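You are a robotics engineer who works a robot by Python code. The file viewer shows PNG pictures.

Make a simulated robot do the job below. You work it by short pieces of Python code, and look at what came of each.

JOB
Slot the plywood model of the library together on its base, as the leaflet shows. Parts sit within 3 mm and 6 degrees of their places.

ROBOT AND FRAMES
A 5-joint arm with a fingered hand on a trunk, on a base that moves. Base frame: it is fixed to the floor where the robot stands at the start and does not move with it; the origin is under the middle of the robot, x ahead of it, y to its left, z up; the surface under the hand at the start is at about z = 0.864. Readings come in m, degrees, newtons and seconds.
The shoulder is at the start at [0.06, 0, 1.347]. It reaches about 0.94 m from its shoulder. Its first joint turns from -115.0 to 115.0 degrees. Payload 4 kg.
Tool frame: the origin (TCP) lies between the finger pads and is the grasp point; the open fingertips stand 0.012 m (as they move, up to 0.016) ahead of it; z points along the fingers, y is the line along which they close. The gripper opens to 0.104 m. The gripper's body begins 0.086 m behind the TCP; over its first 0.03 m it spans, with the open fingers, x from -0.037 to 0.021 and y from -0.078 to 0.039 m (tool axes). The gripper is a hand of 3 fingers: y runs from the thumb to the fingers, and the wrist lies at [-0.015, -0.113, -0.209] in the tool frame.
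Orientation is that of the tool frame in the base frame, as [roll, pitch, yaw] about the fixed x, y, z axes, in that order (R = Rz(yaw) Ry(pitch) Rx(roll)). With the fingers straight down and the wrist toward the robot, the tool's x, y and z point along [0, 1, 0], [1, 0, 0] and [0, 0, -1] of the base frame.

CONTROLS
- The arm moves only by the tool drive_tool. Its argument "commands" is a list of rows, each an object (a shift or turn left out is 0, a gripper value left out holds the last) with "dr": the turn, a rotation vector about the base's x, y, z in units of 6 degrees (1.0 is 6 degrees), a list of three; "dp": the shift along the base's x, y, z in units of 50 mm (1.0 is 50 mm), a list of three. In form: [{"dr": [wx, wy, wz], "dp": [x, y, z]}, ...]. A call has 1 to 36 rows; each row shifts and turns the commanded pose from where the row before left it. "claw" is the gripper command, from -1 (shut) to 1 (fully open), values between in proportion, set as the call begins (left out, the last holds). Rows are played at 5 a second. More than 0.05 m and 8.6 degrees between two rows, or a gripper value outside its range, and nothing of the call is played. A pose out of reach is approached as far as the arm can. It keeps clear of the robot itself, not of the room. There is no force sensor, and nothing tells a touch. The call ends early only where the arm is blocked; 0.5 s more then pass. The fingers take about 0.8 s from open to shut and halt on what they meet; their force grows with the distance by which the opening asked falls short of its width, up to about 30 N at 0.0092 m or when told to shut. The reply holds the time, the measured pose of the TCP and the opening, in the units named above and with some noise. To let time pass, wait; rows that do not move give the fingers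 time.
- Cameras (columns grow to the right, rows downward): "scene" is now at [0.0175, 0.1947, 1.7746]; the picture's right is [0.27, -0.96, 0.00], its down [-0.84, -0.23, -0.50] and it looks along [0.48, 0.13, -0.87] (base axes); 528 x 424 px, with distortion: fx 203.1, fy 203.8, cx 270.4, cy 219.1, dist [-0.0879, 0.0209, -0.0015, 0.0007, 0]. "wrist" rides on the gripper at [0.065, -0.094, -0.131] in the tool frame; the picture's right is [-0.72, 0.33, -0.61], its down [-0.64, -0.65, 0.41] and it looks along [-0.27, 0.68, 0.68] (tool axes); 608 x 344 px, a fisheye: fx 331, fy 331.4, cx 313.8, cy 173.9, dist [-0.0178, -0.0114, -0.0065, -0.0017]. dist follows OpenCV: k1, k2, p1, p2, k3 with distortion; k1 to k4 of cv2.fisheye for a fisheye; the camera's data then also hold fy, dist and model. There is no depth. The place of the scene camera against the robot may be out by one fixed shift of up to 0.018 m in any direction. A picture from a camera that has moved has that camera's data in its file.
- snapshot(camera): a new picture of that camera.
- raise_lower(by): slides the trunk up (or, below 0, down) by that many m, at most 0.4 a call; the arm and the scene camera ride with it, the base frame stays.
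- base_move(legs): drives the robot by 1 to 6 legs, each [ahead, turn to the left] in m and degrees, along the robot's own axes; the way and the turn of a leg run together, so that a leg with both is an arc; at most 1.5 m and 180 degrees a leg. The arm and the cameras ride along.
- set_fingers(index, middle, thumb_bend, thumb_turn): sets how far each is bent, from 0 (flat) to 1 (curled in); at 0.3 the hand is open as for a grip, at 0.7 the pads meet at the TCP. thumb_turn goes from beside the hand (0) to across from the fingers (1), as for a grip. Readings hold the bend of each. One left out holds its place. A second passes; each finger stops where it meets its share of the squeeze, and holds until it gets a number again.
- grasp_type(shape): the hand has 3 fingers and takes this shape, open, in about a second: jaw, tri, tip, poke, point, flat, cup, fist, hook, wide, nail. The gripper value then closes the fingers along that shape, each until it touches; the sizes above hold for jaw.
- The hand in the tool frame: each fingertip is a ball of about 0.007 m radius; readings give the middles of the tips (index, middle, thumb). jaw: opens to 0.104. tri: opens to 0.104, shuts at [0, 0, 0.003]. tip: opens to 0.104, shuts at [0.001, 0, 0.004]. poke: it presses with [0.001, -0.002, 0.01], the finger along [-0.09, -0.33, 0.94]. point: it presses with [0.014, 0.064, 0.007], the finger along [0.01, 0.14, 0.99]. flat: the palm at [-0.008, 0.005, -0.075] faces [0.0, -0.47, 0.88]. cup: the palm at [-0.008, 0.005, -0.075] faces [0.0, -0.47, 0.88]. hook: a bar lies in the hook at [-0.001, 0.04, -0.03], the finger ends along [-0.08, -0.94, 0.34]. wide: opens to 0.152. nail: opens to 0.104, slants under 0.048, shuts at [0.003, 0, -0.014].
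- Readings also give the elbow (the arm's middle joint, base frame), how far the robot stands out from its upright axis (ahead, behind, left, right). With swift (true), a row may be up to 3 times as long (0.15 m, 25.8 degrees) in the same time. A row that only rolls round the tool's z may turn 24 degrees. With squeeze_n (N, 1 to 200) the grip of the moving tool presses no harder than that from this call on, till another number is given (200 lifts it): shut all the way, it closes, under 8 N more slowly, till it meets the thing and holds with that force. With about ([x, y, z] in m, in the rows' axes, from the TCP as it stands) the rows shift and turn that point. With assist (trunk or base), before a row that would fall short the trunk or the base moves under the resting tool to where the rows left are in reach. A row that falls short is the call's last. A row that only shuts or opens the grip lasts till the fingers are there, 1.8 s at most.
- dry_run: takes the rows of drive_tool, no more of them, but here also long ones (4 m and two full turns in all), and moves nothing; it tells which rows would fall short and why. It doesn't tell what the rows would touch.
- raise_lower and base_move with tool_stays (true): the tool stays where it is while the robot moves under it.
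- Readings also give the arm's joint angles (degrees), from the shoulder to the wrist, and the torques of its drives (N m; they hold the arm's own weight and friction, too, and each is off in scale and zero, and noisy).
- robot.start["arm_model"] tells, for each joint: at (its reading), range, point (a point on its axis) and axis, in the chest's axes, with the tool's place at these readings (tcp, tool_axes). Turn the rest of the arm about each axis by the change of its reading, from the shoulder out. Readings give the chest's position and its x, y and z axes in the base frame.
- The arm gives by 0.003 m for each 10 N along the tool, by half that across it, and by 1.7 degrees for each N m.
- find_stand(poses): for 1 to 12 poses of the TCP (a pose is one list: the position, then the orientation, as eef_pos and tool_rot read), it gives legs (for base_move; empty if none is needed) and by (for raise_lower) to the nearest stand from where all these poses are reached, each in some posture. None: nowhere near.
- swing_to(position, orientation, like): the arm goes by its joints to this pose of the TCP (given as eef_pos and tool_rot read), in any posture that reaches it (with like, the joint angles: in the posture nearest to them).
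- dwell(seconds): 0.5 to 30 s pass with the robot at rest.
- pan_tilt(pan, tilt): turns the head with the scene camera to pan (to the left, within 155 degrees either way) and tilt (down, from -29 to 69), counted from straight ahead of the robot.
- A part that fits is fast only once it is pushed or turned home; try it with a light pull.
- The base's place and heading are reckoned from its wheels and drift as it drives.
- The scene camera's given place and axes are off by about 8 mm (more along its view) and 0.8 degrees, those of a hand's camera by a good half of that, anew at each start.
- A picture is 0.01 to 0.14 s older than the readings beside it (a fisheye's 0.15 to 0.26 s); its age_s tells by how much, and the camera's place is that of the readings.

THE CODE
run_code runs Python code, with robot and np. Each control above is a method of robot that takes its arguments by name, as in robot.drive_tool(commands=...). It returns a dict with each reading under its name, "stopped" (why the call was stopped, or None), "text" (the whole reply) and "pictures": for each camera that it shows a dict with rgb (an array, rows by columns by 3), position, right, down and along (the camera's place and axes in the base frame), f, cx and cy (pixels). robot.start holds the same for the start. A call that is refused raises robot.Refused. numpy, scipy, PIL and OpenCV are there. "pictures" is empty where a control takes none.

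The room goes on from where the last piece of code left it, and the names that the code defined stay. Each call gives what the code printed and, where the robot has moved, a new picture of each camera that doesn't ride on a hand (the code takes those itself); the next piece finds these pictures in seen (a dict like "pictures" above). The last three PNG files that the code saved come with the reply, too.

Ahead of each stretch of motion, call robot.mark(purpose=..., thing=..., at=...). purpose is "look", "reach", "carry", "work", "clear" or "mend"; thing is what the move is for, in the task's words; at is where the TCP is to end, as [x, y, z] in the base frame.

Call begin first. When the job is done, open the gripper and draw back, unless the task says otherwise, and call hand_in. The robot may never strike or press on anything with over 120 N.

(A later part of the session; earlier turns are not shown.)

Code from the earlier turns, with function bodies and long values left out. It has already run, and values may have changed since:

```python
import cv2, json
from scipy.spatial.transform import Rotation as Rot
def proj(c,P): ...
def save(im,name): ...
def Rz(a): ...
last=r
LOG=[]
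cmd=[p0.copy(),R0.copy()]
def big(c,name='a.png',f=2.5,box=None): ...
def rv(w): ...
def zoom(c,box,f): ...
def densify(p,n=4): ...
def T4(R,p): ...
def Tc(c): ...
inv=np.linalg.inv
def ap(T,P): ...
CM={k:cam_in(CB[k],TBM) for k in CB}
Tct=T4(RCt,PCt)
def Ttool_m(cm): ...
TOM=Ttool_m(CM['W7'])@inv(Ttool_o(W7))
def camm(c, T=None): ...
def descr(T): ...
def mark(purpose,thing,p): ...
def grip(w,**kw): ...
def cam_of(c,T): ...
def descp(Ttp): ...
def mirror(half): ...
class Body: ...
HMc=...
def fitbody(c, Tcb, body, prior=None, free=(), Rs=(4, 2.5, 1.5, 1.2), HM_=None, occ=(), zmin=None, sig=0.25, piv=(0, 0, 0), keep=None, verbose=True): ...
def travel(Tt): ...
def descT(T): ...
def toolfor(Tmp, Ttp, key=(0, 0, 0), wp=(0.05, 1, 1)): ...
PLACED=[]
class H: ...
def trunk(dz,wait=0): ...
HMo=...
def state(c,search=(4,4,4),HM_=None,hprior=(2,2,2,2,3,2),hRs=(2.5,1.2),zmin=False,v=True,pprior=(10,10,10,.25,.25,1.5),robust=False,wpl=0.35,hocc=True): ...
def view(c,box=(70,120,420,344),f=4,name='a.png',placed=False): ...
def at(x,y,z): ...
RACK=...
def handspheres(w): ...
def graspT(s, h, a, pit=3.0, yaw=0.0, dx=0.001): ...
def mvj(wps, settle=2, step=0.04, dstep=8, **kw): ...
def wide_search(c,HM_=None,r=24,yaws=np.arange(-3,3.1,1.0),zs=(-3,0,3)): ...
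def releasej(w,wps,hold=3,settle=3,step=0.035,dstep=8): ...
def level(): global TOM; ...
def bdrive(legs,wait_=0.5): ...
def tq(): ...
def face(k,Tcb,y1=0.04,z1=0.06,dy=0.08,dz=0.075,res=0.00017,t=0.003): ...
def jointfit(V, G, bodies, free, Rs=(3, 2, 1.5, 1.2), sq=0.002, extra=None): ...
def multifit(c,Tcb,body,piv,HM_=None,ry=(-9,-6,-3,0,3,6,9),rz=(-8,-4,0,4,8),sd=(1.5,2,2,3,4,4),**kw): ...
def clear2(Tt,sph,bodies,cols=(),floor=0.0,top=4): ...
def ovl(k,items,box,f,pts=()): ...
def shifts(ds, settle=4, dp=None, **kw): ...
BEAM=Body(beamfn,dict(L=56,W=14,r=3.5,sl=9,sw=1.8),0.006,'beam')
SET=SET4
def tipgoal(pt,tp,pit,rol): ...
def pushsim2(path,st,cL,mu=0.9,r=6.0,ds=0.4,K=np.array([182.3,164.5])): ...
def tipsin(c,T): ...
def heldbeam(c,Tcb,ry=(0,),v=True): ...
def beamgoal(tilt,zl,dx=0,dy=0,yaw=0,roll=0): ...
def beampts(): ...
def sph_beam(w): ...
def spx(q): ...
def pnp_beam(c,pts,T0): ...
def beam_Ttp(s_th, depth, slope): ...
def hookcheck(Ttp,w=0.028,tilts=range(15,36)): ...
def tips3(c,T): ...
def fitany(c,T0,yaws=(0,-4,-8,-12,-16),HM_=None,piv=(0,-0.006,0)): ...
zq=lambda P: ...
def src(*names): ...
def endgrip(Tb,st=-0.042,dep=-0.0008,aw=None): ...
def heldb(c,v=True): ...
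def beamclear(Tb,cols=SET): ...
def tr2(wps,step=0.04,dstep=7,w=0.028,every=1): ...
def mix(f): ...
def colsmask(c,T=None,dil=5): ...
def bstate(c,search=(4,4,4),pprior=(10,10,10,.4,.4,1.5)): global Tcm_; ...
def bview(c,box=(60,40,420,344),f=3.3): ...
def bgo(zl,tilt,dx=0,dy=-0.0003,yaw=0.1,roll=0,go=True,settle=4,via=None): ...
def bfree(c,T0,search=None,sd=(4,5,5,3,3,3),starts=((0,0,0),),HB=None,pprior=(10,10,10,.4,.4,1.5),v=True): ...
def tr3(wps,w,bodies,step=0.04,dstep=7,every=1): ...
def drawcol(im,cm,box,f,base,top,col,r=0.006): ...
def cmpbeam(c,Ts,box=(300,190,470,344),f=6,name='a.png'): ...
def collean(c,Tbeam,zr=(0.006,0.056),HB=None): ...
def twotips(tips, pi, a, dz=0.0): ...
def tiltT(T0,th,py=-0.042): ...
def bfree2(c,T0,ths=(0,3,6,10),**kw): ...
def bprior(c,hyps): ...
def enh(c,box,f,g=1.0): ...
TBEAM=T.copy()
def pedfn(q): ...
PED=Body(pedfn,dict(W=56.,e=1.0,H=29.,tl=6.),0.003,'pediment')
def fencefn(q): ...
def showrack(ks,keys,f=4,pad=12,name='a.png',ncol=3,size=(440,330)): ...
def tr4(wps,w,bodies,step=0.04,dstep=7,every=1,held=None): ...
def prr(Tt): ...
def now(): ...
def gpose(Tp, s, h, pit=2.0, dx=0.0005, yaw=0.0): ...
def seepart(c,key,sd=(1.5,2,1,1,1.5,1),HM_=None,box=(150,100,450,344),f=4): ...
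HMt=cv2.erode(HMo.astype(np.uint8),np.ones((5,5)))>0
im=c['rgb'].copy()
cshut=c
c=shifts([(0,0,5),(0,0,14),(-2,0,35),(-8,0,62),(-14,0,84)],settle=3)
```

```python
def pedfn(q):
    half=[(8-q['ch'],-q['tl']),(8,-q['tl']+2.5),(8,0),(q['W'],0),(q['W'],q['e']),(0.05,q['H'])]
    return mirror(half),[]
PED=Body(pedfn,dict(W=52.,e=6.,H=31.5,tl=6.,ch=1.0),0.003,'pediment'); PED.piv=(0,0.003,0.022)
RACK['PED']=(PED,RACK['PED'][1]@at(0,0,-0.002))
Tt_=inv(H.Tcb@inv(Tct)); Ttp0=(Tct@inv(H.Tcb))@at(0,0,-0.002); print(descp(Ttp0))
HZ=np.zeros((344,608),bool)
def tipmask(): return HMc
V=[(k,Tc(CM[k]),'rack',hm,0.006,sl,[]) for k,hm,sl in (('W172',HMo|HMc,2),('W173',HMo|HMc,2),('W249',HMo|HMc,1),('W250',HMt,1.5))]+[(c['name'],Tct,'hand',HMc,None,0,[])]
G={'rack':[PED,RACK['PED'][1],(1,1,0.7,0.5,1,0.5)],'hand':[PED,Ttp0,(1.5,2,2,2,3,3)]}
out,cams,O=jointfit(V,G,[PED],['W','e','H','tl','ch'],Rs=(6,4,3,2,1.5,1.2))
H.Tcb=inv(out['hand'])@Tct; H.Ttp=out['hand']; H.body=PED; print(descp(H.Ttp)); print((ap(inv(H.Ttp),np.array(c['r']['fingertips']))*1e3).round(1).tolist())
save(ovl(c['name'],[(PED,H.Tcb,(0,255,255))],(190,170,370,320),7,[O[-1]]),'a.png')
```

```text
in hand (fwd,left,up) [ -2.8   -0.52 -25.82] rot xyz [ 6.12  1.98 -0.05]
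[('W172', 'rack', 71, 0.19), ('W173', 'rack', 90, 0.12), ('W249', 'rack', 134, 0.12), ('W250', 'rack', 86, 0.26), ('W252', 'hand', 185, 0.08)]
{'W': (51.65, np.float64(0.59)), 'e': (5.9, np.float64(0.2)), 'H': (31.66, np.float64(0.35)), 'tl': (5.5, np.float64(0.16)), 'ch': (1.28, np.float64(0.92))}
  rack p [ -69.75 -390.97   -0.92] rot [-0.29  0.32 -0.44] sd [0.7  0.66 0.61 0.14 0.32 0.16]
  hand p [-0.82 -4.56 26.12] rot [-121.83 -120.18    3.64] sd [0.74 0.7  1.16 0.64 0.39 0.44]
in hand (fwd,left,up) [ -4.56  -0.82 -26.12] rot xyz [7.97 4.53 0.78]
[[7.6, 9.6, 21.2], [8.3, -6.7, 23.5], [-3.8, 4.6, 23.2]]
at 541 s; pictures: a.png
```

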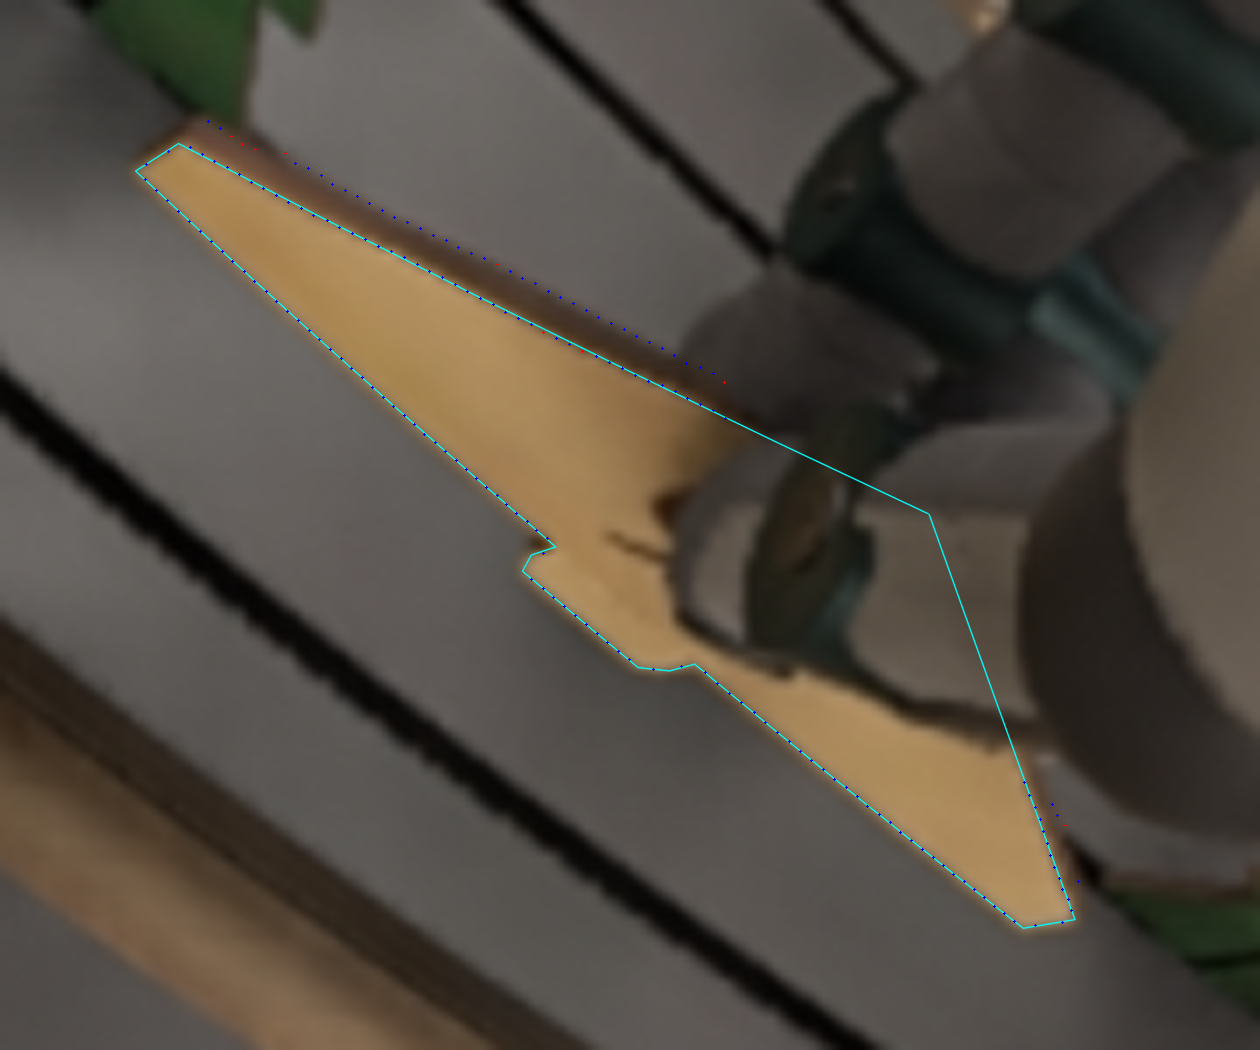

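```python
PED.q.update(W=52.,H=32.,e=6.,tl=5.55,ch=1.2)
H.Tcb,H.o,_=fitbody(c,H.Tcb,PED,prior=(3,3,3,3,3,3),Rs=(2.5,1.5,1.2),HM_=HMc,piv=PED.piv); H.Ttp=Tct@inv(H.Tcb); print(descp(H.Ttp)); print((ap(inv(H.Ttp),np.array(c['r']['fingertips']))*1e3).round(1).tolist())
H.goal=T4(Rz(-0.3),ap(TBEAM,[-0.003,0,0])); print(descT(H.goal))
Tt=H.goal@inv(H.Ttp); print(descr(Tt),clear2(Tt,handspheres(0.0),PLACED,(),top=3),clear2(Tt,handspheres(0.008),PLACED,(),top=3)); level(); s=travel(Tt)
Tn=Ttool_m(camm(c)); print(descr(Tn))
Tm=at(0,-s,0)@Tn; print('after the drive',descr(Tm))
```

```text
fit pediment n 180 mad 0.07 e [ 0.39 -0.59 -0.62  0.35 -0.13  0.25] sd [0.49 0.2  0.64 0.53 0.21 0.38] 
in hand (fwd,left,up) [ -4.15  -1.17 -26.84] rot xyz [8.33 4.38 1.01]
[[7.2, 10.2, 21.8], [7.8, -6.1, 24.1], [-4.1, 5.2, 23.8]]
p [-69.47  -0.47  67.3 ] rot [ 0.   0.  -0.3]
p [-67.29   4.53  93.93] yaw -0.99 pit 4.44 a -8.31 [(2.9, 'roof', 'index'), (3.2, 'dome B', 'middle'), (15.4, 'beam', 'index')] [(-0.3, 'roof', 'index'), (1.1, 'dome B', 'middle'), (14.5, 'front wall', 'index')]
travel -0.4155 wrist radial 0.299 azimuth -10.89
p [ -81.25 -384.4   107.81] yaw -0.17 pit 1.99 a -6.18
after the drive p [-81.25  31.11 107.81] yaw -0.17 pit 1.99 a -6.18
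at 541 s; pictures: none, as the robot has not moved
```

```python
c=bdrive([(s,0)],wait_=0.5); print(last['opening'],last['fingertips'])
def pstate(c,search=(3,3,3),HM_=None,hprior=(1,1,1,2,3,2),robust=False,zmin=False,wide=False):
    HM_=HMc if HM_ is None else HM_; level()
    if wide: wide_search(c,HM_|colsmask(c,dil=15),r=12); level()
    cm=state(c,search=search,HM_=HM_|(colsmask(c)&~partmask(c)&~beammask(c)),hprior=hprior,robust=robust,zmin=zmin,pprior=(10,10,10,.4,.4,1.5)); return cm
def polymask(c,body,Tcb,dil=1):
    m=np.zeros((344,608),np.uint8); o=densify(body.geo()[0])
    for x in (-body.t/2,body.t/2): cv2.fillPoly(m,[np.round(proj(cam_of(c,Tcb),np.c_[np.full(len(o),x),o])).astype(np.int32)],1)
    return cv2.dilate(m,np.ones((dil,dil)))>0
def partmask(c): return polymask(c,H.body,H.Tcb,7) if H.body is not None else np.zeros((344,608),bool)
def beammask(c): return polymask(c,BEAM,inv(TBEAM)@Tc(camm(c)),5)
cm=pstate(c,wide=True,robust=True); view(c,(100,80,420,344),3.8,placed=True)
```

```text
W253 t 543.9   base [ -0.4879  -0.277  -89.6805] -> [ -0.4918   0.1325 -89.4273]
0.0001 [[0.0059, 0.0046, 0.0044], [-0.0105, 0.0056, 0.0045], [0.0005, -0.0065, 0.0023]]
  wide 300 363 0.0 [ 3. -3.  0.]
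  base [ -0.4918   0.1325 -89.4273] -> [ -0.4972   0.1328 -89.1494]
  fit pediment n 175 mad 0.08 e [ 0.18 -0.11 -0.2  -0.08  0.09 -0.06] sd [0.43 0.27 0.54 0.47 0.29 0.34] 
  scene plate:94/0.05 front wall:132/0.34 back wall:5/0.44 side wall L:81/0.28 roof:228/0.24 dome A:40/0.27 dome B:15/0.76 beam:121/0.11 e [ 0.01 -0.26 -0.81 -0.14  0.59 -0.  ] sd [0.08 0.13 0.17 0.09 0.07 0.06]
  tool p [-89.8   26.51 106.52] yaw 0.36 pit 2.61 a -6.10  vis-read [-0.1 -0.  -0. ]
   in hand (fwd,left,up) [ -3.83  -1.4  -27.42] rot xyz [7.98 4.44 0.81]
   PART vs goal p [-22.89  22.65  11.95] rot [1.87 1.86 1.28]
at 544 s; pictures: scene, a.png
```

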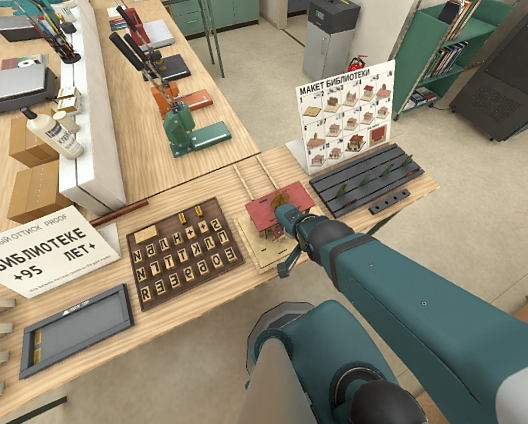

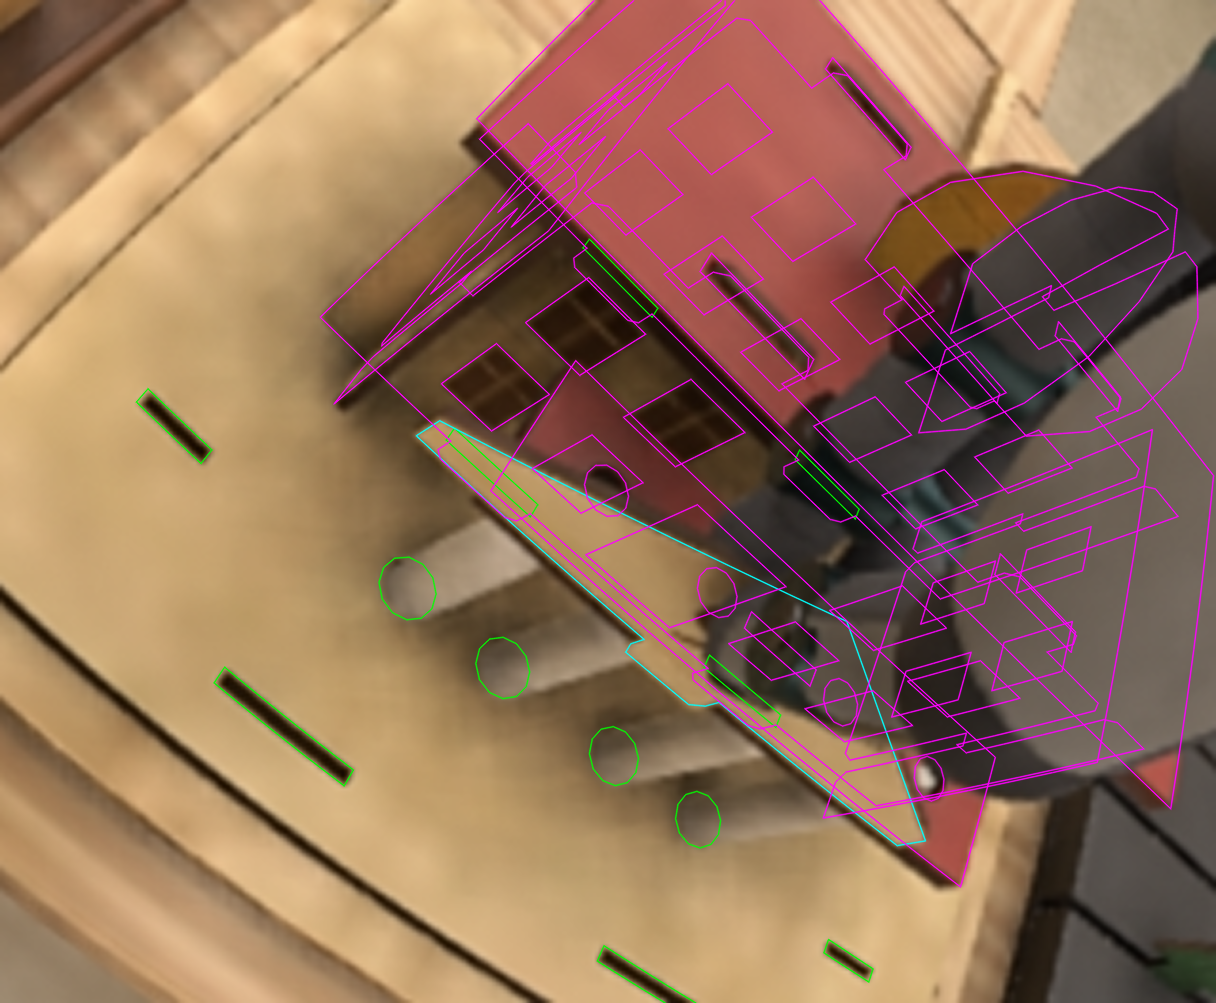

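```python
KP=(0,0,-0.0055); H.Ttp=Tct@inv(H.Tcb); level()
Tt,e=toolfor(at(0,0,0.0082)@H.goal,H.Ttp,KP,wp=(1,0.3,1)); print(descr(Tt),e.round(2)); pitg,rolg=prr(Tt); pg=Tt[:3,3]; p0,pit,rol=now()
wps=[(pg+[-0.009,0.006,0.003],pitg,rolg),(pg+[-0.002,0.001,0.001],pitg,rolg),(pg,pitg,rolg)]
rows=tr4(wps,0.0,PLACED,held=PED)
c=mvj(wps,settle=4,dstep=7)
def relbeam(c,box=(215,195,345,300),f=9):
    global TBEAM
    T=Tc(CM[c['name']]); oc=[(H.body,inv(H.T)@TBEAM)]
    Tb,o,_=fitbody(c,inv(TBEAM)@T,BEAM,prior=(0.3,1.5,1.5,1,0.3,0.3),Rs=(2,1.3),HM_=HMc,occ=oc); Tb_=T@inv(Tb); print('  beam',descT(T4(Tb_[:3,:3]@TBEAM[:3,:3].T,Tb_[:3,3]-TBEAM[:3,3])))
    g=T4(Rz(np.degrees(np.arctan2(Tb_[1,1],Tb_[0,1]))-90),ap(Tb_,[-0.003,0,0])); print('  tab ends vs slot',((ap(inv(g)@H.T,[[0,0.008,-0.0055],[0,-0.008,-0.0055]])-[[0,0.008,0],[0,-0.008,0]])*1e3).round(2).tolist(),'rot',np.degrees(Rot.from_matrix((inv(g)@H.T)[:3,:3]).as_rotvec()).round(2))
    save(np.hstack([zoom(c,box,f*0.6),ovl(c['name'],[(H.body,H.Tcb,(0,255,255)),(BEAM,Tb,(0,255,0))],box,f*0.6)]),'a.png'); return g
cm=pstate(c,search=(2,2,2)); g=relbeam(c)
```

```text
p [-67.8    4.64 102.69] yaw -0.73 pit 4.66 a -7.87 [ 0.09 -0.18  0.07]
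0 p [-76.8   10.64 105.69] yaw -0.15 pit 4.66 a -7.87 wd 0.315 [(16.7, 'dome B', 'middle')] [(4.0, 'beam', 'part')]
1 p [-69.8    5.64 103.69] yaw -0.65 pit 4.66 a -7.87 wd 0.321 [(10.2, 'dome B', 'middle')] [(2.1, 'beam', 'part')]
2 p [-67.8    4.64 102.69] yaw -0.73 pit 4.66 a -7.87 wd 0.323 [(8.2, 'dome B', 'middle')] [(1.1, 'beam', 'part')]
every row is in reach
W254 t 545.7   open 0.0001 J [-79.4, -1.9, 137.6, 1.8, -11.6]
  fit pediment n 165 mad 0.13 e [ 0.11  0.24 -0.35  0.82  1.52  1.64] sd [0.4  0.18 0.54 0.45 0.23 0.32] 
  scene plate:73/0.04 front wall:136/0.26 back wall:20/0.11 side wall L:105/0.48 side wall R:6/0.54 roof:272/0.27 dome A:58/0.44 dome B:16/0.18 beam:252/0.10 e [-1.24 -0.38  0.55 -0.33  0.54 -0.18] sd [0.1  0.15 0.14 0.1  0.06 0.07]
  tool p [-68.57   5.11 102.55] yaw -0.51 pit 5.35 a -7.43 vis-aim [-0.77  0.46 -0.14] [ 0.44 -0.69  0.26] vis-read [ 0.3 -1.4 -0.2]
   in hand (fwd,left,up) [ -4.26  -0.81 -27.69] rot xyz [8.86 5.85 2.52]
   PART vs goal p [-0.83  1.21  7.62] rot [1.34 0.64 1.99]
  fit beam n 254 mad 0.08 e [-0.07  0.09 -0.07  0.09  0.24 -0.09] sd [0.21 0.1  0.13 0.1  0.22 0.16] 
  beam p [-0.07  0.09  0.07] rot [-0.09  0.24 -0.09]
  tab ends vs slot [[-1.13, 1.23, 2.24], [-0.55, 1.24, 1.86]] rot [1.34 0.65 2.07]
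at 546 s; pictures: scene, a.png
```

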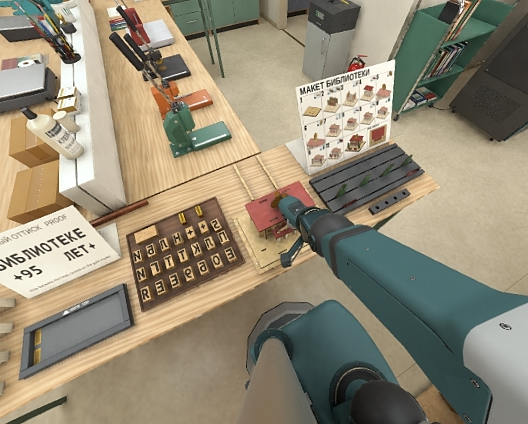

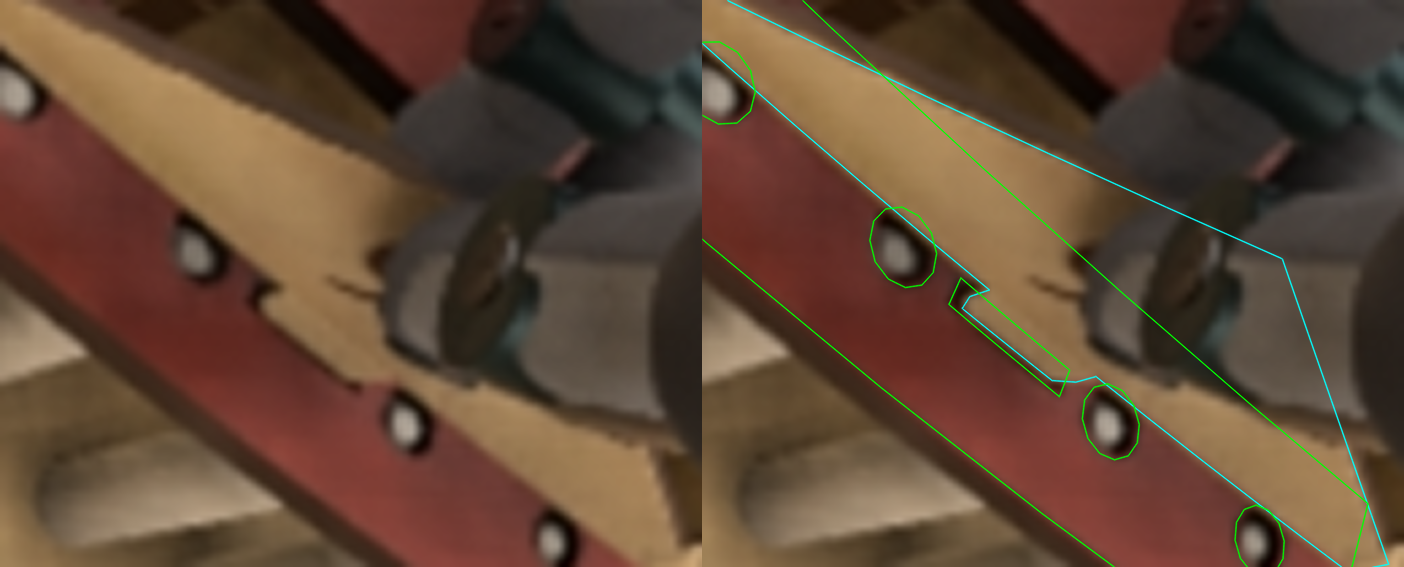

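```python
Tb,o=multifit(c,H.Tcb,PED,PED.piv,HM_=HMc,ry=(-3,0,3),rz=(-2,0,2),sd=(1.5,1.5,1.5,3,4,4))
save(ovl(c['name'],[(PED,Tb,(0,255,255))],(190,170,370,320),7,[o]),'a.png'); print(c['r']['fingertips'],(ap(inv(Tct@inv(Tb)),np.array(c['r']['fingertips']))*1e3).round(1).tolist())
```

```text
127.8 mad 0.13 n 165 in hand (fwd,left,up) [ -4.23  -0.84 -27.75] rot xyz [8.87 5.91 2.54]
   127.8 mad 0.14 n 165 in hand (fwd,left,up) [ -4.25  -0.83 -27.72] rot xyz [8.9  5.91 2.55]
   127.8 mad 0.13 n 165 in hand (fwd,left,up) [ -4.24  -0.84 -27.74] rot xyz [8.87 5.9  2.54]
   127.8 mad 0.13 n 165 in hand (fwd,left,up) [ -4.25  -0.83 -27.71] rot xyz [8.9  5.9  2.56]
[[0.0059, 0.0046, 0.0044], [-0.0105, 0.0056, 0.0045], [0.0005, -0.0065, 0.0023]] [[6.8, 10.0, 22.9], [7.0, -6.3, 25.4], [-4.7, 5.4, 24.6]]
at 546 s; pictures: a.png
```

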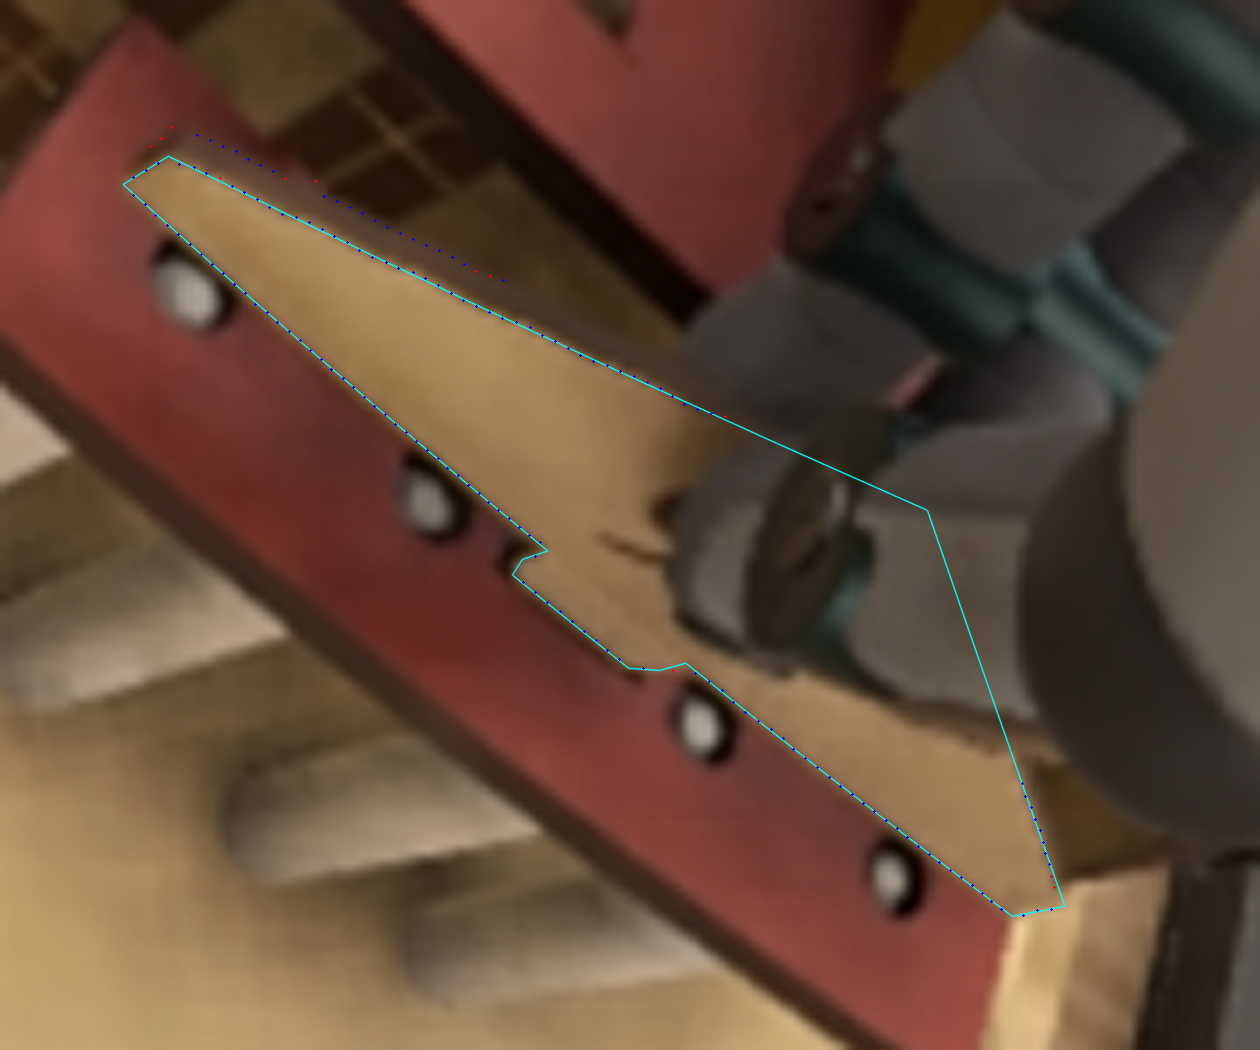

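```python
H.goal=g
def nudge(Tgoal,key,wp=(0.35,0.3,1),settle=4):
    Tt,e=toolfor(Tgoal,H.Ttp,key,wp); p0,pit,rol=now(); pg,rg=prr(Tt); d=(Tt[:3,3]-p0)*1e3; print('  nudge',d.round(2),round(pg-pit,2),round(rg-rol,2),'left',e.round(2))
    return shifts([tuple(d)+(pg-pit,rg-rol)],settle=settle)
c=nudge(at(0.0002,0,0.0076)@H.goal,KP)
cm=pstate(c,search=None); g=relbeam(c)
```

```text
nudge [ 0.48 -1.97  0.16] 0.96 1.96 left [ 2.5  -0.55  0.25]
W255 t 547.0  tq [-0.69, -7.3, -6.32, -0.95, 0.1]
  fit pediment n 168 mad 0.11 e [ 0.22 -0.17 -0.23  0.06  0.23 -0.03] sd [0.41 0.19 0.52 0.43 0.22 0.32] 
  scene plate:76/0.06 front wall:137/0.21 back wall:22/0.18 side wall L:94/0.34 side wall R:4/0.65 roof:260/0.26 dome A:53/0.47 dome B:29/0.22 beam:273/0.11 e [-1.32 -1.71 -0.9  -0.34  0.59  0.18] sd [0.09 0.15 0.14 0.1  0.06 0.07]
  tool p [-68.04   2.94 103.18] yaw -2.52 pit 6.47 a -6.29 vis-aim [ 0.05 -0.2   0.47] [-0.06  0.01 -0.05] vis-read [0.3 1.3 0.2]
   in hand (fwd,left,up) [ -4.15  -0.92 -27.96] rot xyz [8.91 6.08 2.51]
   PART vs goal p [ 0.32 -0.61  7.83] rot [ 2.5  -0.33  0.18]
  fit beam n 271 mad 0.08 e [-0.12  0.1  -0.09  0.1   0.19 -0.13] sd [0.2  0.1  0.13 0.1  0.22 0.15] 
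  beam p [-0.09  0.1   0.12] rot [-0.13  0.19 -0.1 ]
  tab ends vs slot [[0.35, -0.38, 2.63], [0.4, -0.36, 1.93]] rot [ 2.5  -0.31  0.19]
at 547 s; pictures: scene, a.png
```

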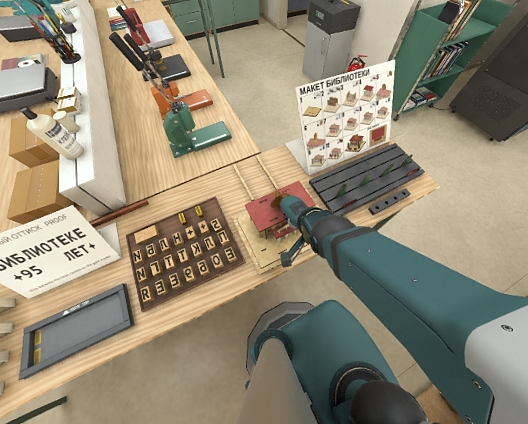

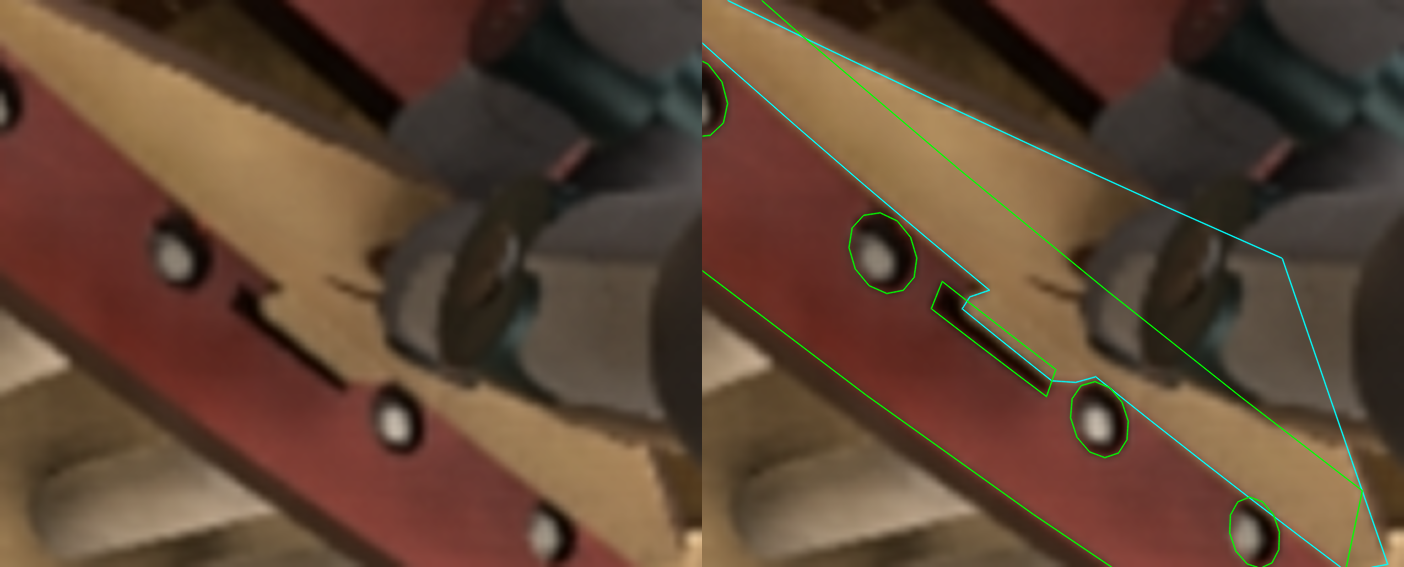

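```python
mark('work','pediment',ap(TOM,cmd[0])+[0,0,-0.008])
t0=tq(); c=trunk(-4.5,wait=0.5); print((tq()-t0).round(2))
cm=pstate(c,search=None,zmin=0.0685); g=relbeam(c)
```

```text
W256 t 548.3   trunk -4.5 read -3.2 dJ [ 0.   0.1  0.  -0.2  0. ] tq [-0.22, -7.64, -6.1, -0.87, 0.07]
[ 0.47 -0.34  0.22  0.08 -0.03]
  fit pediment n 166 mad 0.13 e [ 0.04  0.03 -0.05 -0.07 -0.03 -0.04] sd [0.43 0.19 0.55 0.5  0.24 0.38] 
  scene plate:74/0.06 front wall:141/0.34 back wall:20/0.14 side wall L:107/0.54 side wall R:5/0.84 roof:272/0.26 dome A:59/0.50 dome B:20/0.20 beam:279/0.12 e [ 0.5  -0.22 -0.48 -0.38  0.65 -0.05] sd [0.1  0.16 0.15 0.11 0.05 0.08]
  tool p [-67.58   3.1   98.14] yaw -2.49 pit 6.50 a -6.14 vis-aim [ 0.46  0.15 -0.54] [ 0.14 -0.04  0.05] vis-read [-1.6 -0.5 -0.3]
   in hand (fwd,left,up) [ -4.1   -0.91 -28.01] rot xyz [8.85 6.05 2.47]
   PART vs goal p [ 0.86 -0.38  2.74] rot [ 2.58 -0.4   0.18]
  fit beam n 263 mad 0.08 e [-0.3   0.19 -0.19  0.02  0.19 -0.06] sd [0.21 0.09 0.14 0.11 0.22 0.16] 
  beam p [-0.19  0.19  0.3 ] rot [-0.06  0.19 -0.02]
  tab ends vs slot [[1.0, -0.23, -2.63], [1.04, -0.22, -3.35]] rot [ 2.58 -0.38  0.11]
at 548 s; pictures: scene, a.png
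```

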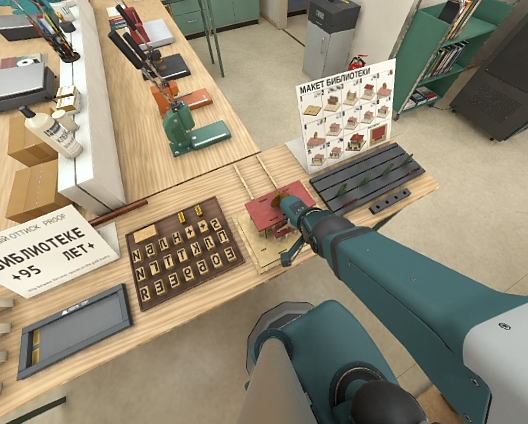

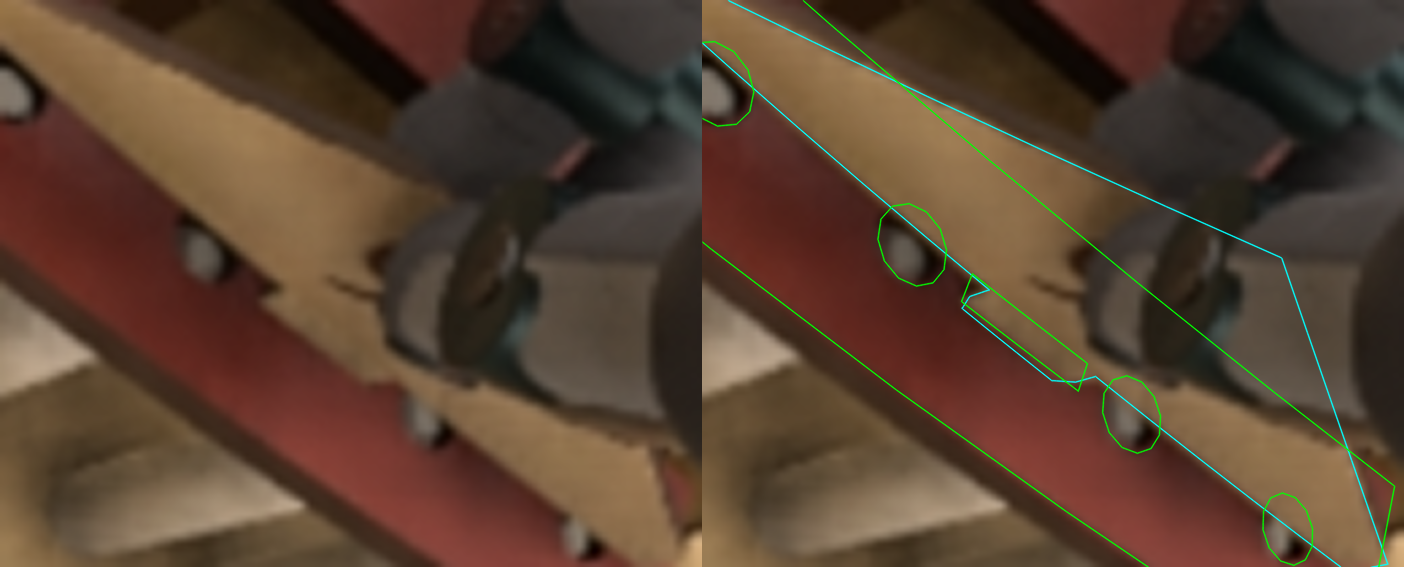

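```python
t0=tq(); c=trunk(-3.4,wait=0.5); print((tq()-t0).round(2))
cm=pstate(c,search=None,zmin=0.0685); g=relbeam(c); Tt=Ttool_m(cm); print(clear2(Tt,handspheres(0.008),PLACED,(),top=3))
```

```text
W257 t 549.5   trunk -3.4 read -3.7 dJ [0.  0.1 0.  0.  0. ] tq [-0.3, -7.47, -5.79, -0.82, 0.08]
[-0.08  0.17  0.31  0.05  0.01]
  fit pediment n 111 mad 0.12 e [-0.13 -0.01  0.17 -1.88 -0.26 -0.32] sd [0.46 0.2  0.61 0.59 0.3  0.5 ] 
  scene plate:78/0.06 front wall:144/0.41 back wall:21/0.13 side wall L:105/0.72 side wall R:3/0.90 roof:268/0.22 dome A:56/0.39 dome B:18/0.48 beam:270/0.36 e [-0.95  1.14 -0.29 -0.05  0.67  0.11] sd [0.1  0.17 0.14 0.12 0.06 0.09]
  tool p [-67.58   3.5   95.26] yaw -2.57 pit 6.56 a -6.50 vis-aim [-0.01  0.41  0.52] [-0.36 -0.04 -0.12] vis-read [-0.2 -1.1 -0.5]
   in hand (fwd,left,up) [ -4.09  -1.67 -27.84] rot xyz [6.96 5.78 2.23]
   PART vs goal p [ 0.81 -0.89  0.14] rot [ 0.34 -0.68 -0.27]
  fit beam n 271 mad 0.08 e [-0.35 -0.52 -0.15  0.41  0.13 -0.05] sd [0.21 0.09 0.14 0.11 0.22 0.16] 
  beam p [-0.15 -0.52  0.34] rot [-0.05  0.13 -0.41]
  tab ends vs slot [[0.95, -0.23, -5.59], [0.97, -0.23, -5.68]] rot [ 0.35 -0.68  0.05]
[(1.1, 'roof', 'index'), (4.6, 'dome B', 'middle'), (15.6, 'front wall', 'index')]
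at 549 s; pictures: scene, a.png
```

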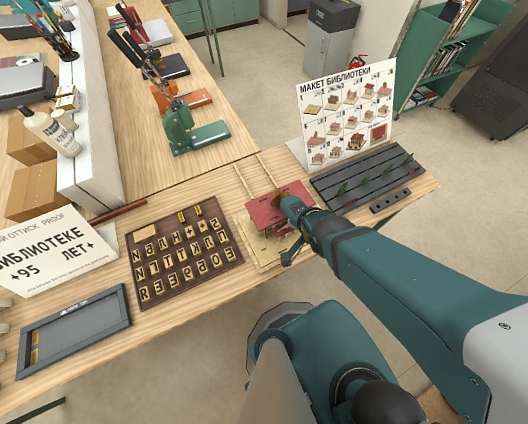

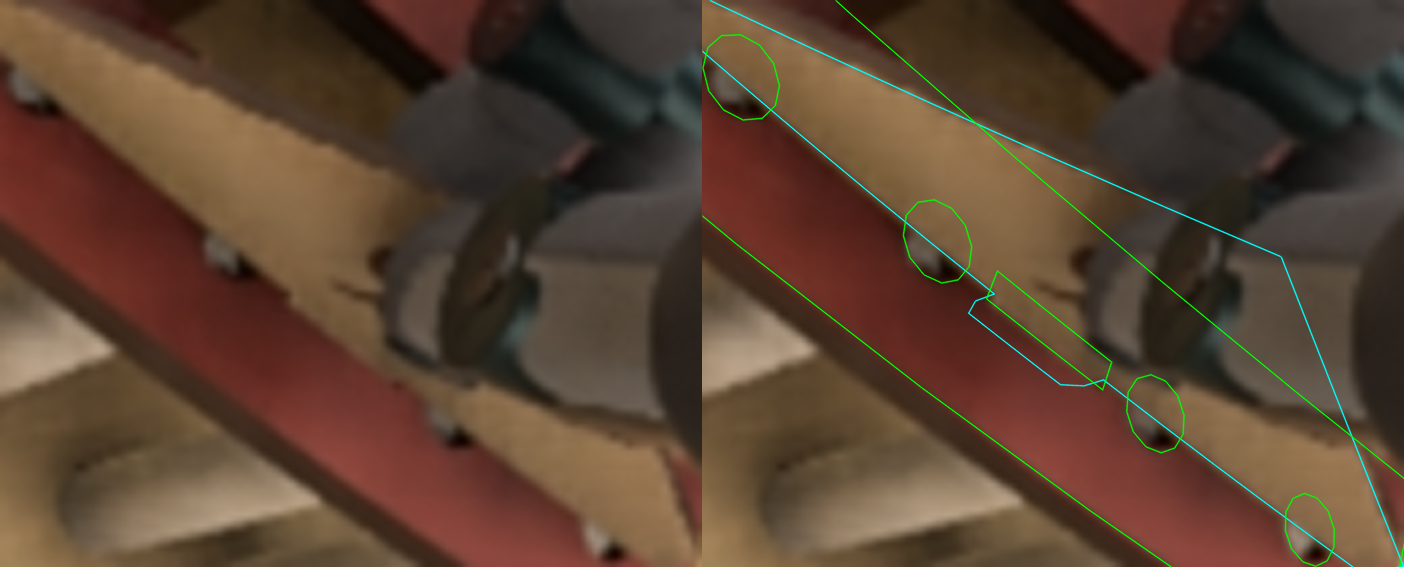

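```python
TPED=g.copy(); PL2=PLACED+[(PED,TPED)]
TA=RACK['TA1'][0]
for side in (1,-1):
    Tg0=at(-0.07785,side*0.098,0)
    for h in (0.058,0.064,0.068):
        out=[]
        for a,pit in ((0,3),(0,8),(-10,3),(-20,3),(-30,3),(10,3),(20,3)):
            Tt=Tg0@graspT(0.002,h+0.0035,a,pit,dx=0.0015); x=clear2(Tt,handspheres(0.0),PL2,SET,top=1)[0]; y=clear2(Tt,handspheres(0.010),PL2,SET,top=1)[0]; out.append('a%d p%d: %.1f/%.1f %s'%(a,pit,x[0],y[0],x[2][0]))
        print(side,h,' | '.join(out))
```

```text
1 0.058 a0 p3: -7.6/-9.0 m | a0 p8: -5.1/-7.2 m | a-10 p3: -5.8/-9.0 m | a-20 p3: -5.3/-8.9 m | a-30 p3: -4.4/-5.9 m | a10 p3: -9.7/-9.9 m | a20 p3: -9.4/-9.6 m
1 0.064 a0 p3: -5.1/-6.7 m | a0 p8: -2.6/-4.3 m | a-10 p3: -4.0/-5.2 m | a-20 p3: -3.0/-5.1 m | a-30 p3: -2.1/-5.0 m | a10 p3: -5.5/-9.0 m | a20 p3: -7.2/-9.3 m
1 0.068 a0 p3: -2.2/-5.2 m | a0 p8: 0.1/-3.4 m | a-10 p3: -1.0/-4.6 m | a-20 p3: -0.6/-3.7 m | a-30 p3: -0.1/-3.0 m | a10 p3: -4.2/-5.4 m | a20 p3: -5.7/-7.9 m
-1 0.058 a0 p3: -7.6/-9.0 i | a0 p8: -5.1/-7.2 i | a-10 p3: -9.2/-9.1 i | a-20 p3: -9.7/-11.3 i | a-30 p3: -10.1/-9.9 i | a10 p3: -6.7/-9.0 i | a20 p3: -5.8/-7.8 i
-1 0.064 a0 p3: -5.1/-6.7 i | a0 p8: -2.6/-4.3 i | a-10 p3: -5.5/-8.2 i | a-20 p3: -5.6/-9.2 i | a-30 p3: -8.4/-9.4 i | a10 p3: -4.6/-5.8 i | a20 p3: -4.4/-5.4 i
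-1 0.068 a0 p3: -2.2/-5.2 i | a0 p8: 0.1/-3.4 i | a-10 p3: -3.5/-5.3 i | a-20 p3: -5.0/-6.2 i | a-30 p3: -5.7/-8.6 i | a10 p3: -1.4/-5.0 i | a20 p3: -1.1/-4.8 i
at 549 s; pictures: none, as the robot has not moved
```

```python
seen_=set()
for r in LOG:
    k=(r.get('shape'),)+tuple(np.round(np.array(r['bend'])*25).astype(int))
    if k not in seen_: seen_.add(k); print(r.get('shape'),r['opening'],r['bend'],(np.array(r['fingertips'])*1e3).round(1).tolist())
print([k for k in robot.start.keys()])
```

```text
jaw 0.1036 [0.3, 0.3, 0.3, 0.97] [[6.5, 57.8, 2.1], [-10.8, 59.1, 4.1], [0.3, -58.7, 2.0]]
jaw 0.0233 [0.61, 0.61, 0.61, 1.0] [[6.0, 19.1, 4.3], [-10.7, 19.3, 4.1], [-0.6, -20.4, 2.7]]
jaw 0.0175 [0.64, 0.63, 0.64, 1.0] [[5.8, 15.1, 4.2], [-11.4, 15.6, 3.0], [-0.5, -16.2, 2.4]]
jaw 0.0 [0.71, 0.7, 0.7, 1.0] [[4.6, 5.2, 2.3], [-12.6, 4.9, 3.6], [-0.4, -7.0, 1.6]]
jaw 0.0224 [0.63, 0.63, 0.61, 1.0] [[6.5, 16.9, 3.2], [-10.4, 17.0, 4.2], [0.0, -18.1, 2.9]]
jaw 0.0 [0.71, 0.7, 0.69, 1.0] [[5.7, 4.0, 2.4], [-12.0, 5.6, 3.6], [-1.4, -7.0, 1.9]]
wide 0.147 [0.16, 0.18, 0.0, 1.0] [[5.5, 80.1, -12.1], [-11.4, 80.2, -11.2], [-1.8, -82.3, -12.9]]
wide 0.1203 [0.26, 0.25, 0.04, 0.98] [[7.2, 67.2, -3.6], [-11.2, 67.7, -0.7], [-0.2, -67.5, -3.5]]
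wide 0.0938 [0.33, 0.34, 0.34, 0.98] [[6.5, 54.7, 3.4], [-11.3, 53.4, 4.6], [0.0, -55.8, 3.4]]
wide 0.065 [0.45, 0.53, 0.42, 0.99] [[6.3, 38.9, 4.0], [-10.8, 31.1, 4.1], [-0.3, -42.6, 4.5]]
wide 0.0 [0.71, 0.72, 0.7, 1.0] [[5.8, 2.7, 3.9], [-10.9, 1.0, 3.0], [-1.6, -4.3, 1.2]]
wide 0.1169 [0.27, 0.27, 0.11, 0.99] [[5.5, 64.8, -1.7], [-11.5, 66.4, -0.1], [-0.1, -64.2, -2.2]]
wide 0.1176 [0.27, 0.27, 0.1, 0.98] [[5.5, 64.8, -1.7], [-11.5, 66.4, -0.1], [-0.1, -64.2, -2.2]]
wide 0.0962 [0.35, 0.35, 0.31, 0.97] [[5.7, 52.9, 4.1], [-11.1, 52.8, 3.2], [0.3, -58.3, 1.9]]
wide 0.1108 [0.29, 0.27, 0.38, 0.97] [[6.0, 59.0, 2.2], [-10.3, 63.8, 2.7], [0.5, -63.9, -1.2]]
wide 0.0989 [0.33, 0.35, 0.33, 0.97] [[5.9, 55.1, 4.2], [-11.3, 51.8, 3.8], [-0.4, -62.0, 0.9]]
wide 0.0927 [0.33, 0.36, 0.35, 0.97] [[6.2, 52.7, 5.0], [-10.9, 51.4, 3.9], [-0.4, -62.0, 0.9]]
wide 0.0998 [0.34, 0.36, 0.29, 0.98] [[6.2, 52.7, 5.0], [-10.9, 50.5, 5.2], [-0.4, -62.0, 0.9]]
wide 0.0906 [0.38, 0.4, 0.32, 0.98] [[6.3, 46.2, 6.2], [-11.0, 45.0, 4.4], [0.2, -47.8, 5.2]]
jaw 0.0186 [0.71, 0.66, 0.65, 1.0] [[6.0, 7.4, 1.4], [-11.1, 14.1, 1.9], [0.6, -5.2, -0.9]]
tip 0.0927 [0.3, 0.92, 0.35, 0.98] [[0.0, 58.7, 1.4], [-9.4, -3.7, -45.2], [0.4, -58.9, 2.1]]
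tip 0.0601 [0.47, 0.93, 0.46, 1.0] [[0.3, 37.0, 4.2], [-9.1, -3.7, -47.1], [0.3, -37.2, 2.3]]
tip 0.0241 [0.6, 0.93, 0.61, 1.0] [[-0.2, 19.8, 3.8], [-9.1, -3.7, -47.1], [0.2, -20.9, 2.9]]
tip 0.0048 [0.66, 0.99, 0.68, 1.0] [[1.5, 10.8, 3.7], [-8.7, -2.6, -55.6], [0.8, -10.4, 2.9]]
tip 0.0055 [0.67, 1.0, 0.68, 1.0] [[1.8, 9.7, 4.6], [-9.0, -2.0, -58.8], [0.8, -10.4, 2.9]]
tip 0.0001 [0.69, 0.96, 0.7, 1.0] [[0.8, 6.4, 3.9], [-8.6, -3.8, -52.5], [-0.7, -4.2, 2.4]]
tip 0.0256 [0.58, 0.93, 0.6, 1.0] [[-0.3, 20.6, 3.9], [-9.2, -4.5, -46.7], [-0.1, -21.5, 3.0]]
tip 0.0001 [0.66, 0.95, 0.67, 1.0] [[0.7, 4.7, 4.2], [-9.3, -4.1, -49.4], [0.8, -14.1, 4.2]]
tip 0.0017 [0.71, 1.0, 0.68, 1.0] [[3.5, 2.0, 3.3], [-9.1, -1.9, -58.5], [1.7, -8.2, 2.3]]
nail 0.0955 [0.32, 0.93, 0.33, 0.98] [[-0.1, 56.0, 3.2], [-9.1, -3.9, -46.4], [0.5, -56.7, 2.4]]
nail 0.0254 [0.71, 0.93, 0.5, 1.0] [[1.2, 20.5, -13.6], [-8.8, -4.2, -48.7], [2.2, -19.6, -15.1]]
nail 0.0092 [0.75, 0.93, 0.5, 1.0] [[4.3, 7.6, -13.0], [-8.8, -4.2, -48.7], [1.8, -17.4, -14.8]]
nail 0.0066 [0.75, 0.97, 0.5, 1.0] [[4.4, 6.3, -13.9], [-8.8, -2.8, -52.5], [3.0, -15.5, -14.4]]
nail 0.0061 [0.75, 0.99, 0.5, 1.0] [[4.6, 8.8, -12.5], [-7.9, -2.7, -56.0], [3.7, -13.0, -14.9]]
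nail 0.0401 [0.65, 0.93, 0.43, 1.0] [[1.9, 26.9, -14.3], [-9.3, -4.2, -46.9], [1.5, -28.0, -15.1]]
nail 0.0243 [0.71, 0.99, 0.5, 1.0] [[1.8, 19.0, -13.7], [-9.5, -3.6, -55.4], [2.2, -22.8, -15.3]]
jaw 0.0946 [0.33, 0.37, 0.33, 0.97] [[4.7, 54.4, 4.3], [-11.1, 51.0, 4.1], [0.9, -56.0, 3.2]]
jaw 0.0502 [0.51, 0.51, 0.51, 1.0] [[6.2, 32.4, 4.5], [-10.9, 32.2, 3.4], [0.3, -33.2, 3.1]]
jaw 0.0271 [0.62, 0.6, 0.58, 1.0] [[5.8, 18.2, 4.2], [-10.9, 19.7, 4.4], [-0.3, -22.0, 2.8]]
jaw 0.0439 [0.52, 0.53, 0.55, 1.0] [[6.3, 30.0, 4.1], [-11.4, 30.3, 3.6], [-0.3, -31.5, 3.4]]
jaw 0.0251 [0.61, 0.61, 0.58, 1.0] [[6.3, 18.8, 4.2], [-11.1, 18.4, 2.9], [-1.9, -22.4, 2.9]]
jaw 0.0363 [0.56, 0.56, 0.57, 1.0] [[6.0, 25.8, 3.2], [-11.3, 25.9, 3.8], [-0.4, -27.8, 3.3]]
fingers 0.0058 [0.69, 0.66, 0.68, 1.0] [[5.9, 9.0, 3.6], [-11.3, 12.7, 3.9], [-1.3, -9.8, 3.1]]
fingers 0.0036 [0.69, 0.66, 0.7, 1.0] [[5.9, 9.0, 3.6], [-11.3, 12.7, 3.9], [-1.1, -8.6, 2.6]]
fingers 0.0035 [0.67, 0.67, 0.71, 1.0] [[6.3, 9.7, 3.4], [-11.4, 10.2, 4.8], [-1.1, -7.0, 3.1]]
fingers 0.0051 [0.66, 0.66, 0.71, 1.0] [[6.9, 10.5, 4.6], [-10.8, 11.9, 4.0], [-0.9, -9.0, 2.7]]
jaw 0.0207 [0.61, 0.61, 0.62, 1.0] [[5.9, 18.7, 4.1], [-10.5, 18.1, 3.6], [-0.1, -18.6, 3.3]]
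['stopped', 'text', 'time', 'eef_pos', 'tool_rot', 'opening', 'shape', 'bend', 'fingertips', 'joint angles', 'joint torques', 'elbow', 'trunk travel left (down, up)', 'robot x, y, heading', 'stands out', 'chest position', 'chest axes', 'head pan, tilt', 'pictures', 'arm_model']
at 549 s; pictures: none, as the robot has not moved
```

```python
level(); p0,pit,rol=now()
mark('clear','pediment',p0+[-0.012,-0.03,0.04])
c=releasej(0.008,[(p0+[0,0,0.005],pit,rol),(p0+[0,0,0.014],pit,rol),(p0+[-0.002,-0.004,0.027],pit,rol),(p0+[-0.012,-0.03,0.04],pit,rol)],hold=2,settle=3,dstep=7)
print(c['r']['fingertips'])
H.body=PED; H.Tcb=inv(TPED)@Tc(camm(c)); H.goal=TPED; level()
cm=pstate(c,search=(2,2,2),hprior=(1.5,1.5,1.5,1.5,2,2),zmin=0.0685); g=relbeam(c,box=(140,140,330,300),f=6)
```

```text
W258 t 552.0   open 0.0083
[[0.0057, 0.011, 0.0036], [-0.0109, 0.0108, 0.004], [-0.0004, -0.0116, 0.0026]]
  fit pediment n 85 mad 0.12 e [-0.07  1.85 -0.69 -1.11  0.16  0.92] sd [0.84 0.63 1.13 1.15 0.8  1.11] 
  scene plate:125/0.07 front wall:158/0.22 back wall:22/0.24 side wall L:66/0.30 side wall R:6/0.68 roof:350/0.25 dome A:87/0.32 dome B:97/0.24 beam:240/0.11 e [-0.92 -0.72 -0.97 -0.38  0.76 -0.27] sd [0.06 0.12 0.15 0.08 0.05 0.04]
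  tool p [-80.22 -26.47 133.45] yaw -6.75 pit 6.69 a -6.10 vis-aim [-0.64  0.02 -1.81] [ 0.35 -0.84  0.09] vis-read [ 1.3  0.4 -0.3]
   in hand (fwd,left,up) [  1.4   36.09 -63.49] rot xyz [5.82 5.65 7.59]
   PART vs goal p [ 1.95  2.37 -0.53] rot [-0.74 -0.59  1.19]
  fit beam n 259 mad 0.08 e [-0.14 -0.71 -0.07 -0.01  0.06  0.11] sd [0.21 0.06 0.12 0.11 0.22 0.19] 
  beam p [-0.08 -0.72  0.14] rot [0.11 0.06 0.01]
  tab ends vs slot [[1.81, 2.51, -5.93], [2.03, 2.52, -5.73]] rot [-0.73 -0.59  0.76]
at 552 s; pictures: scene, a.png
```

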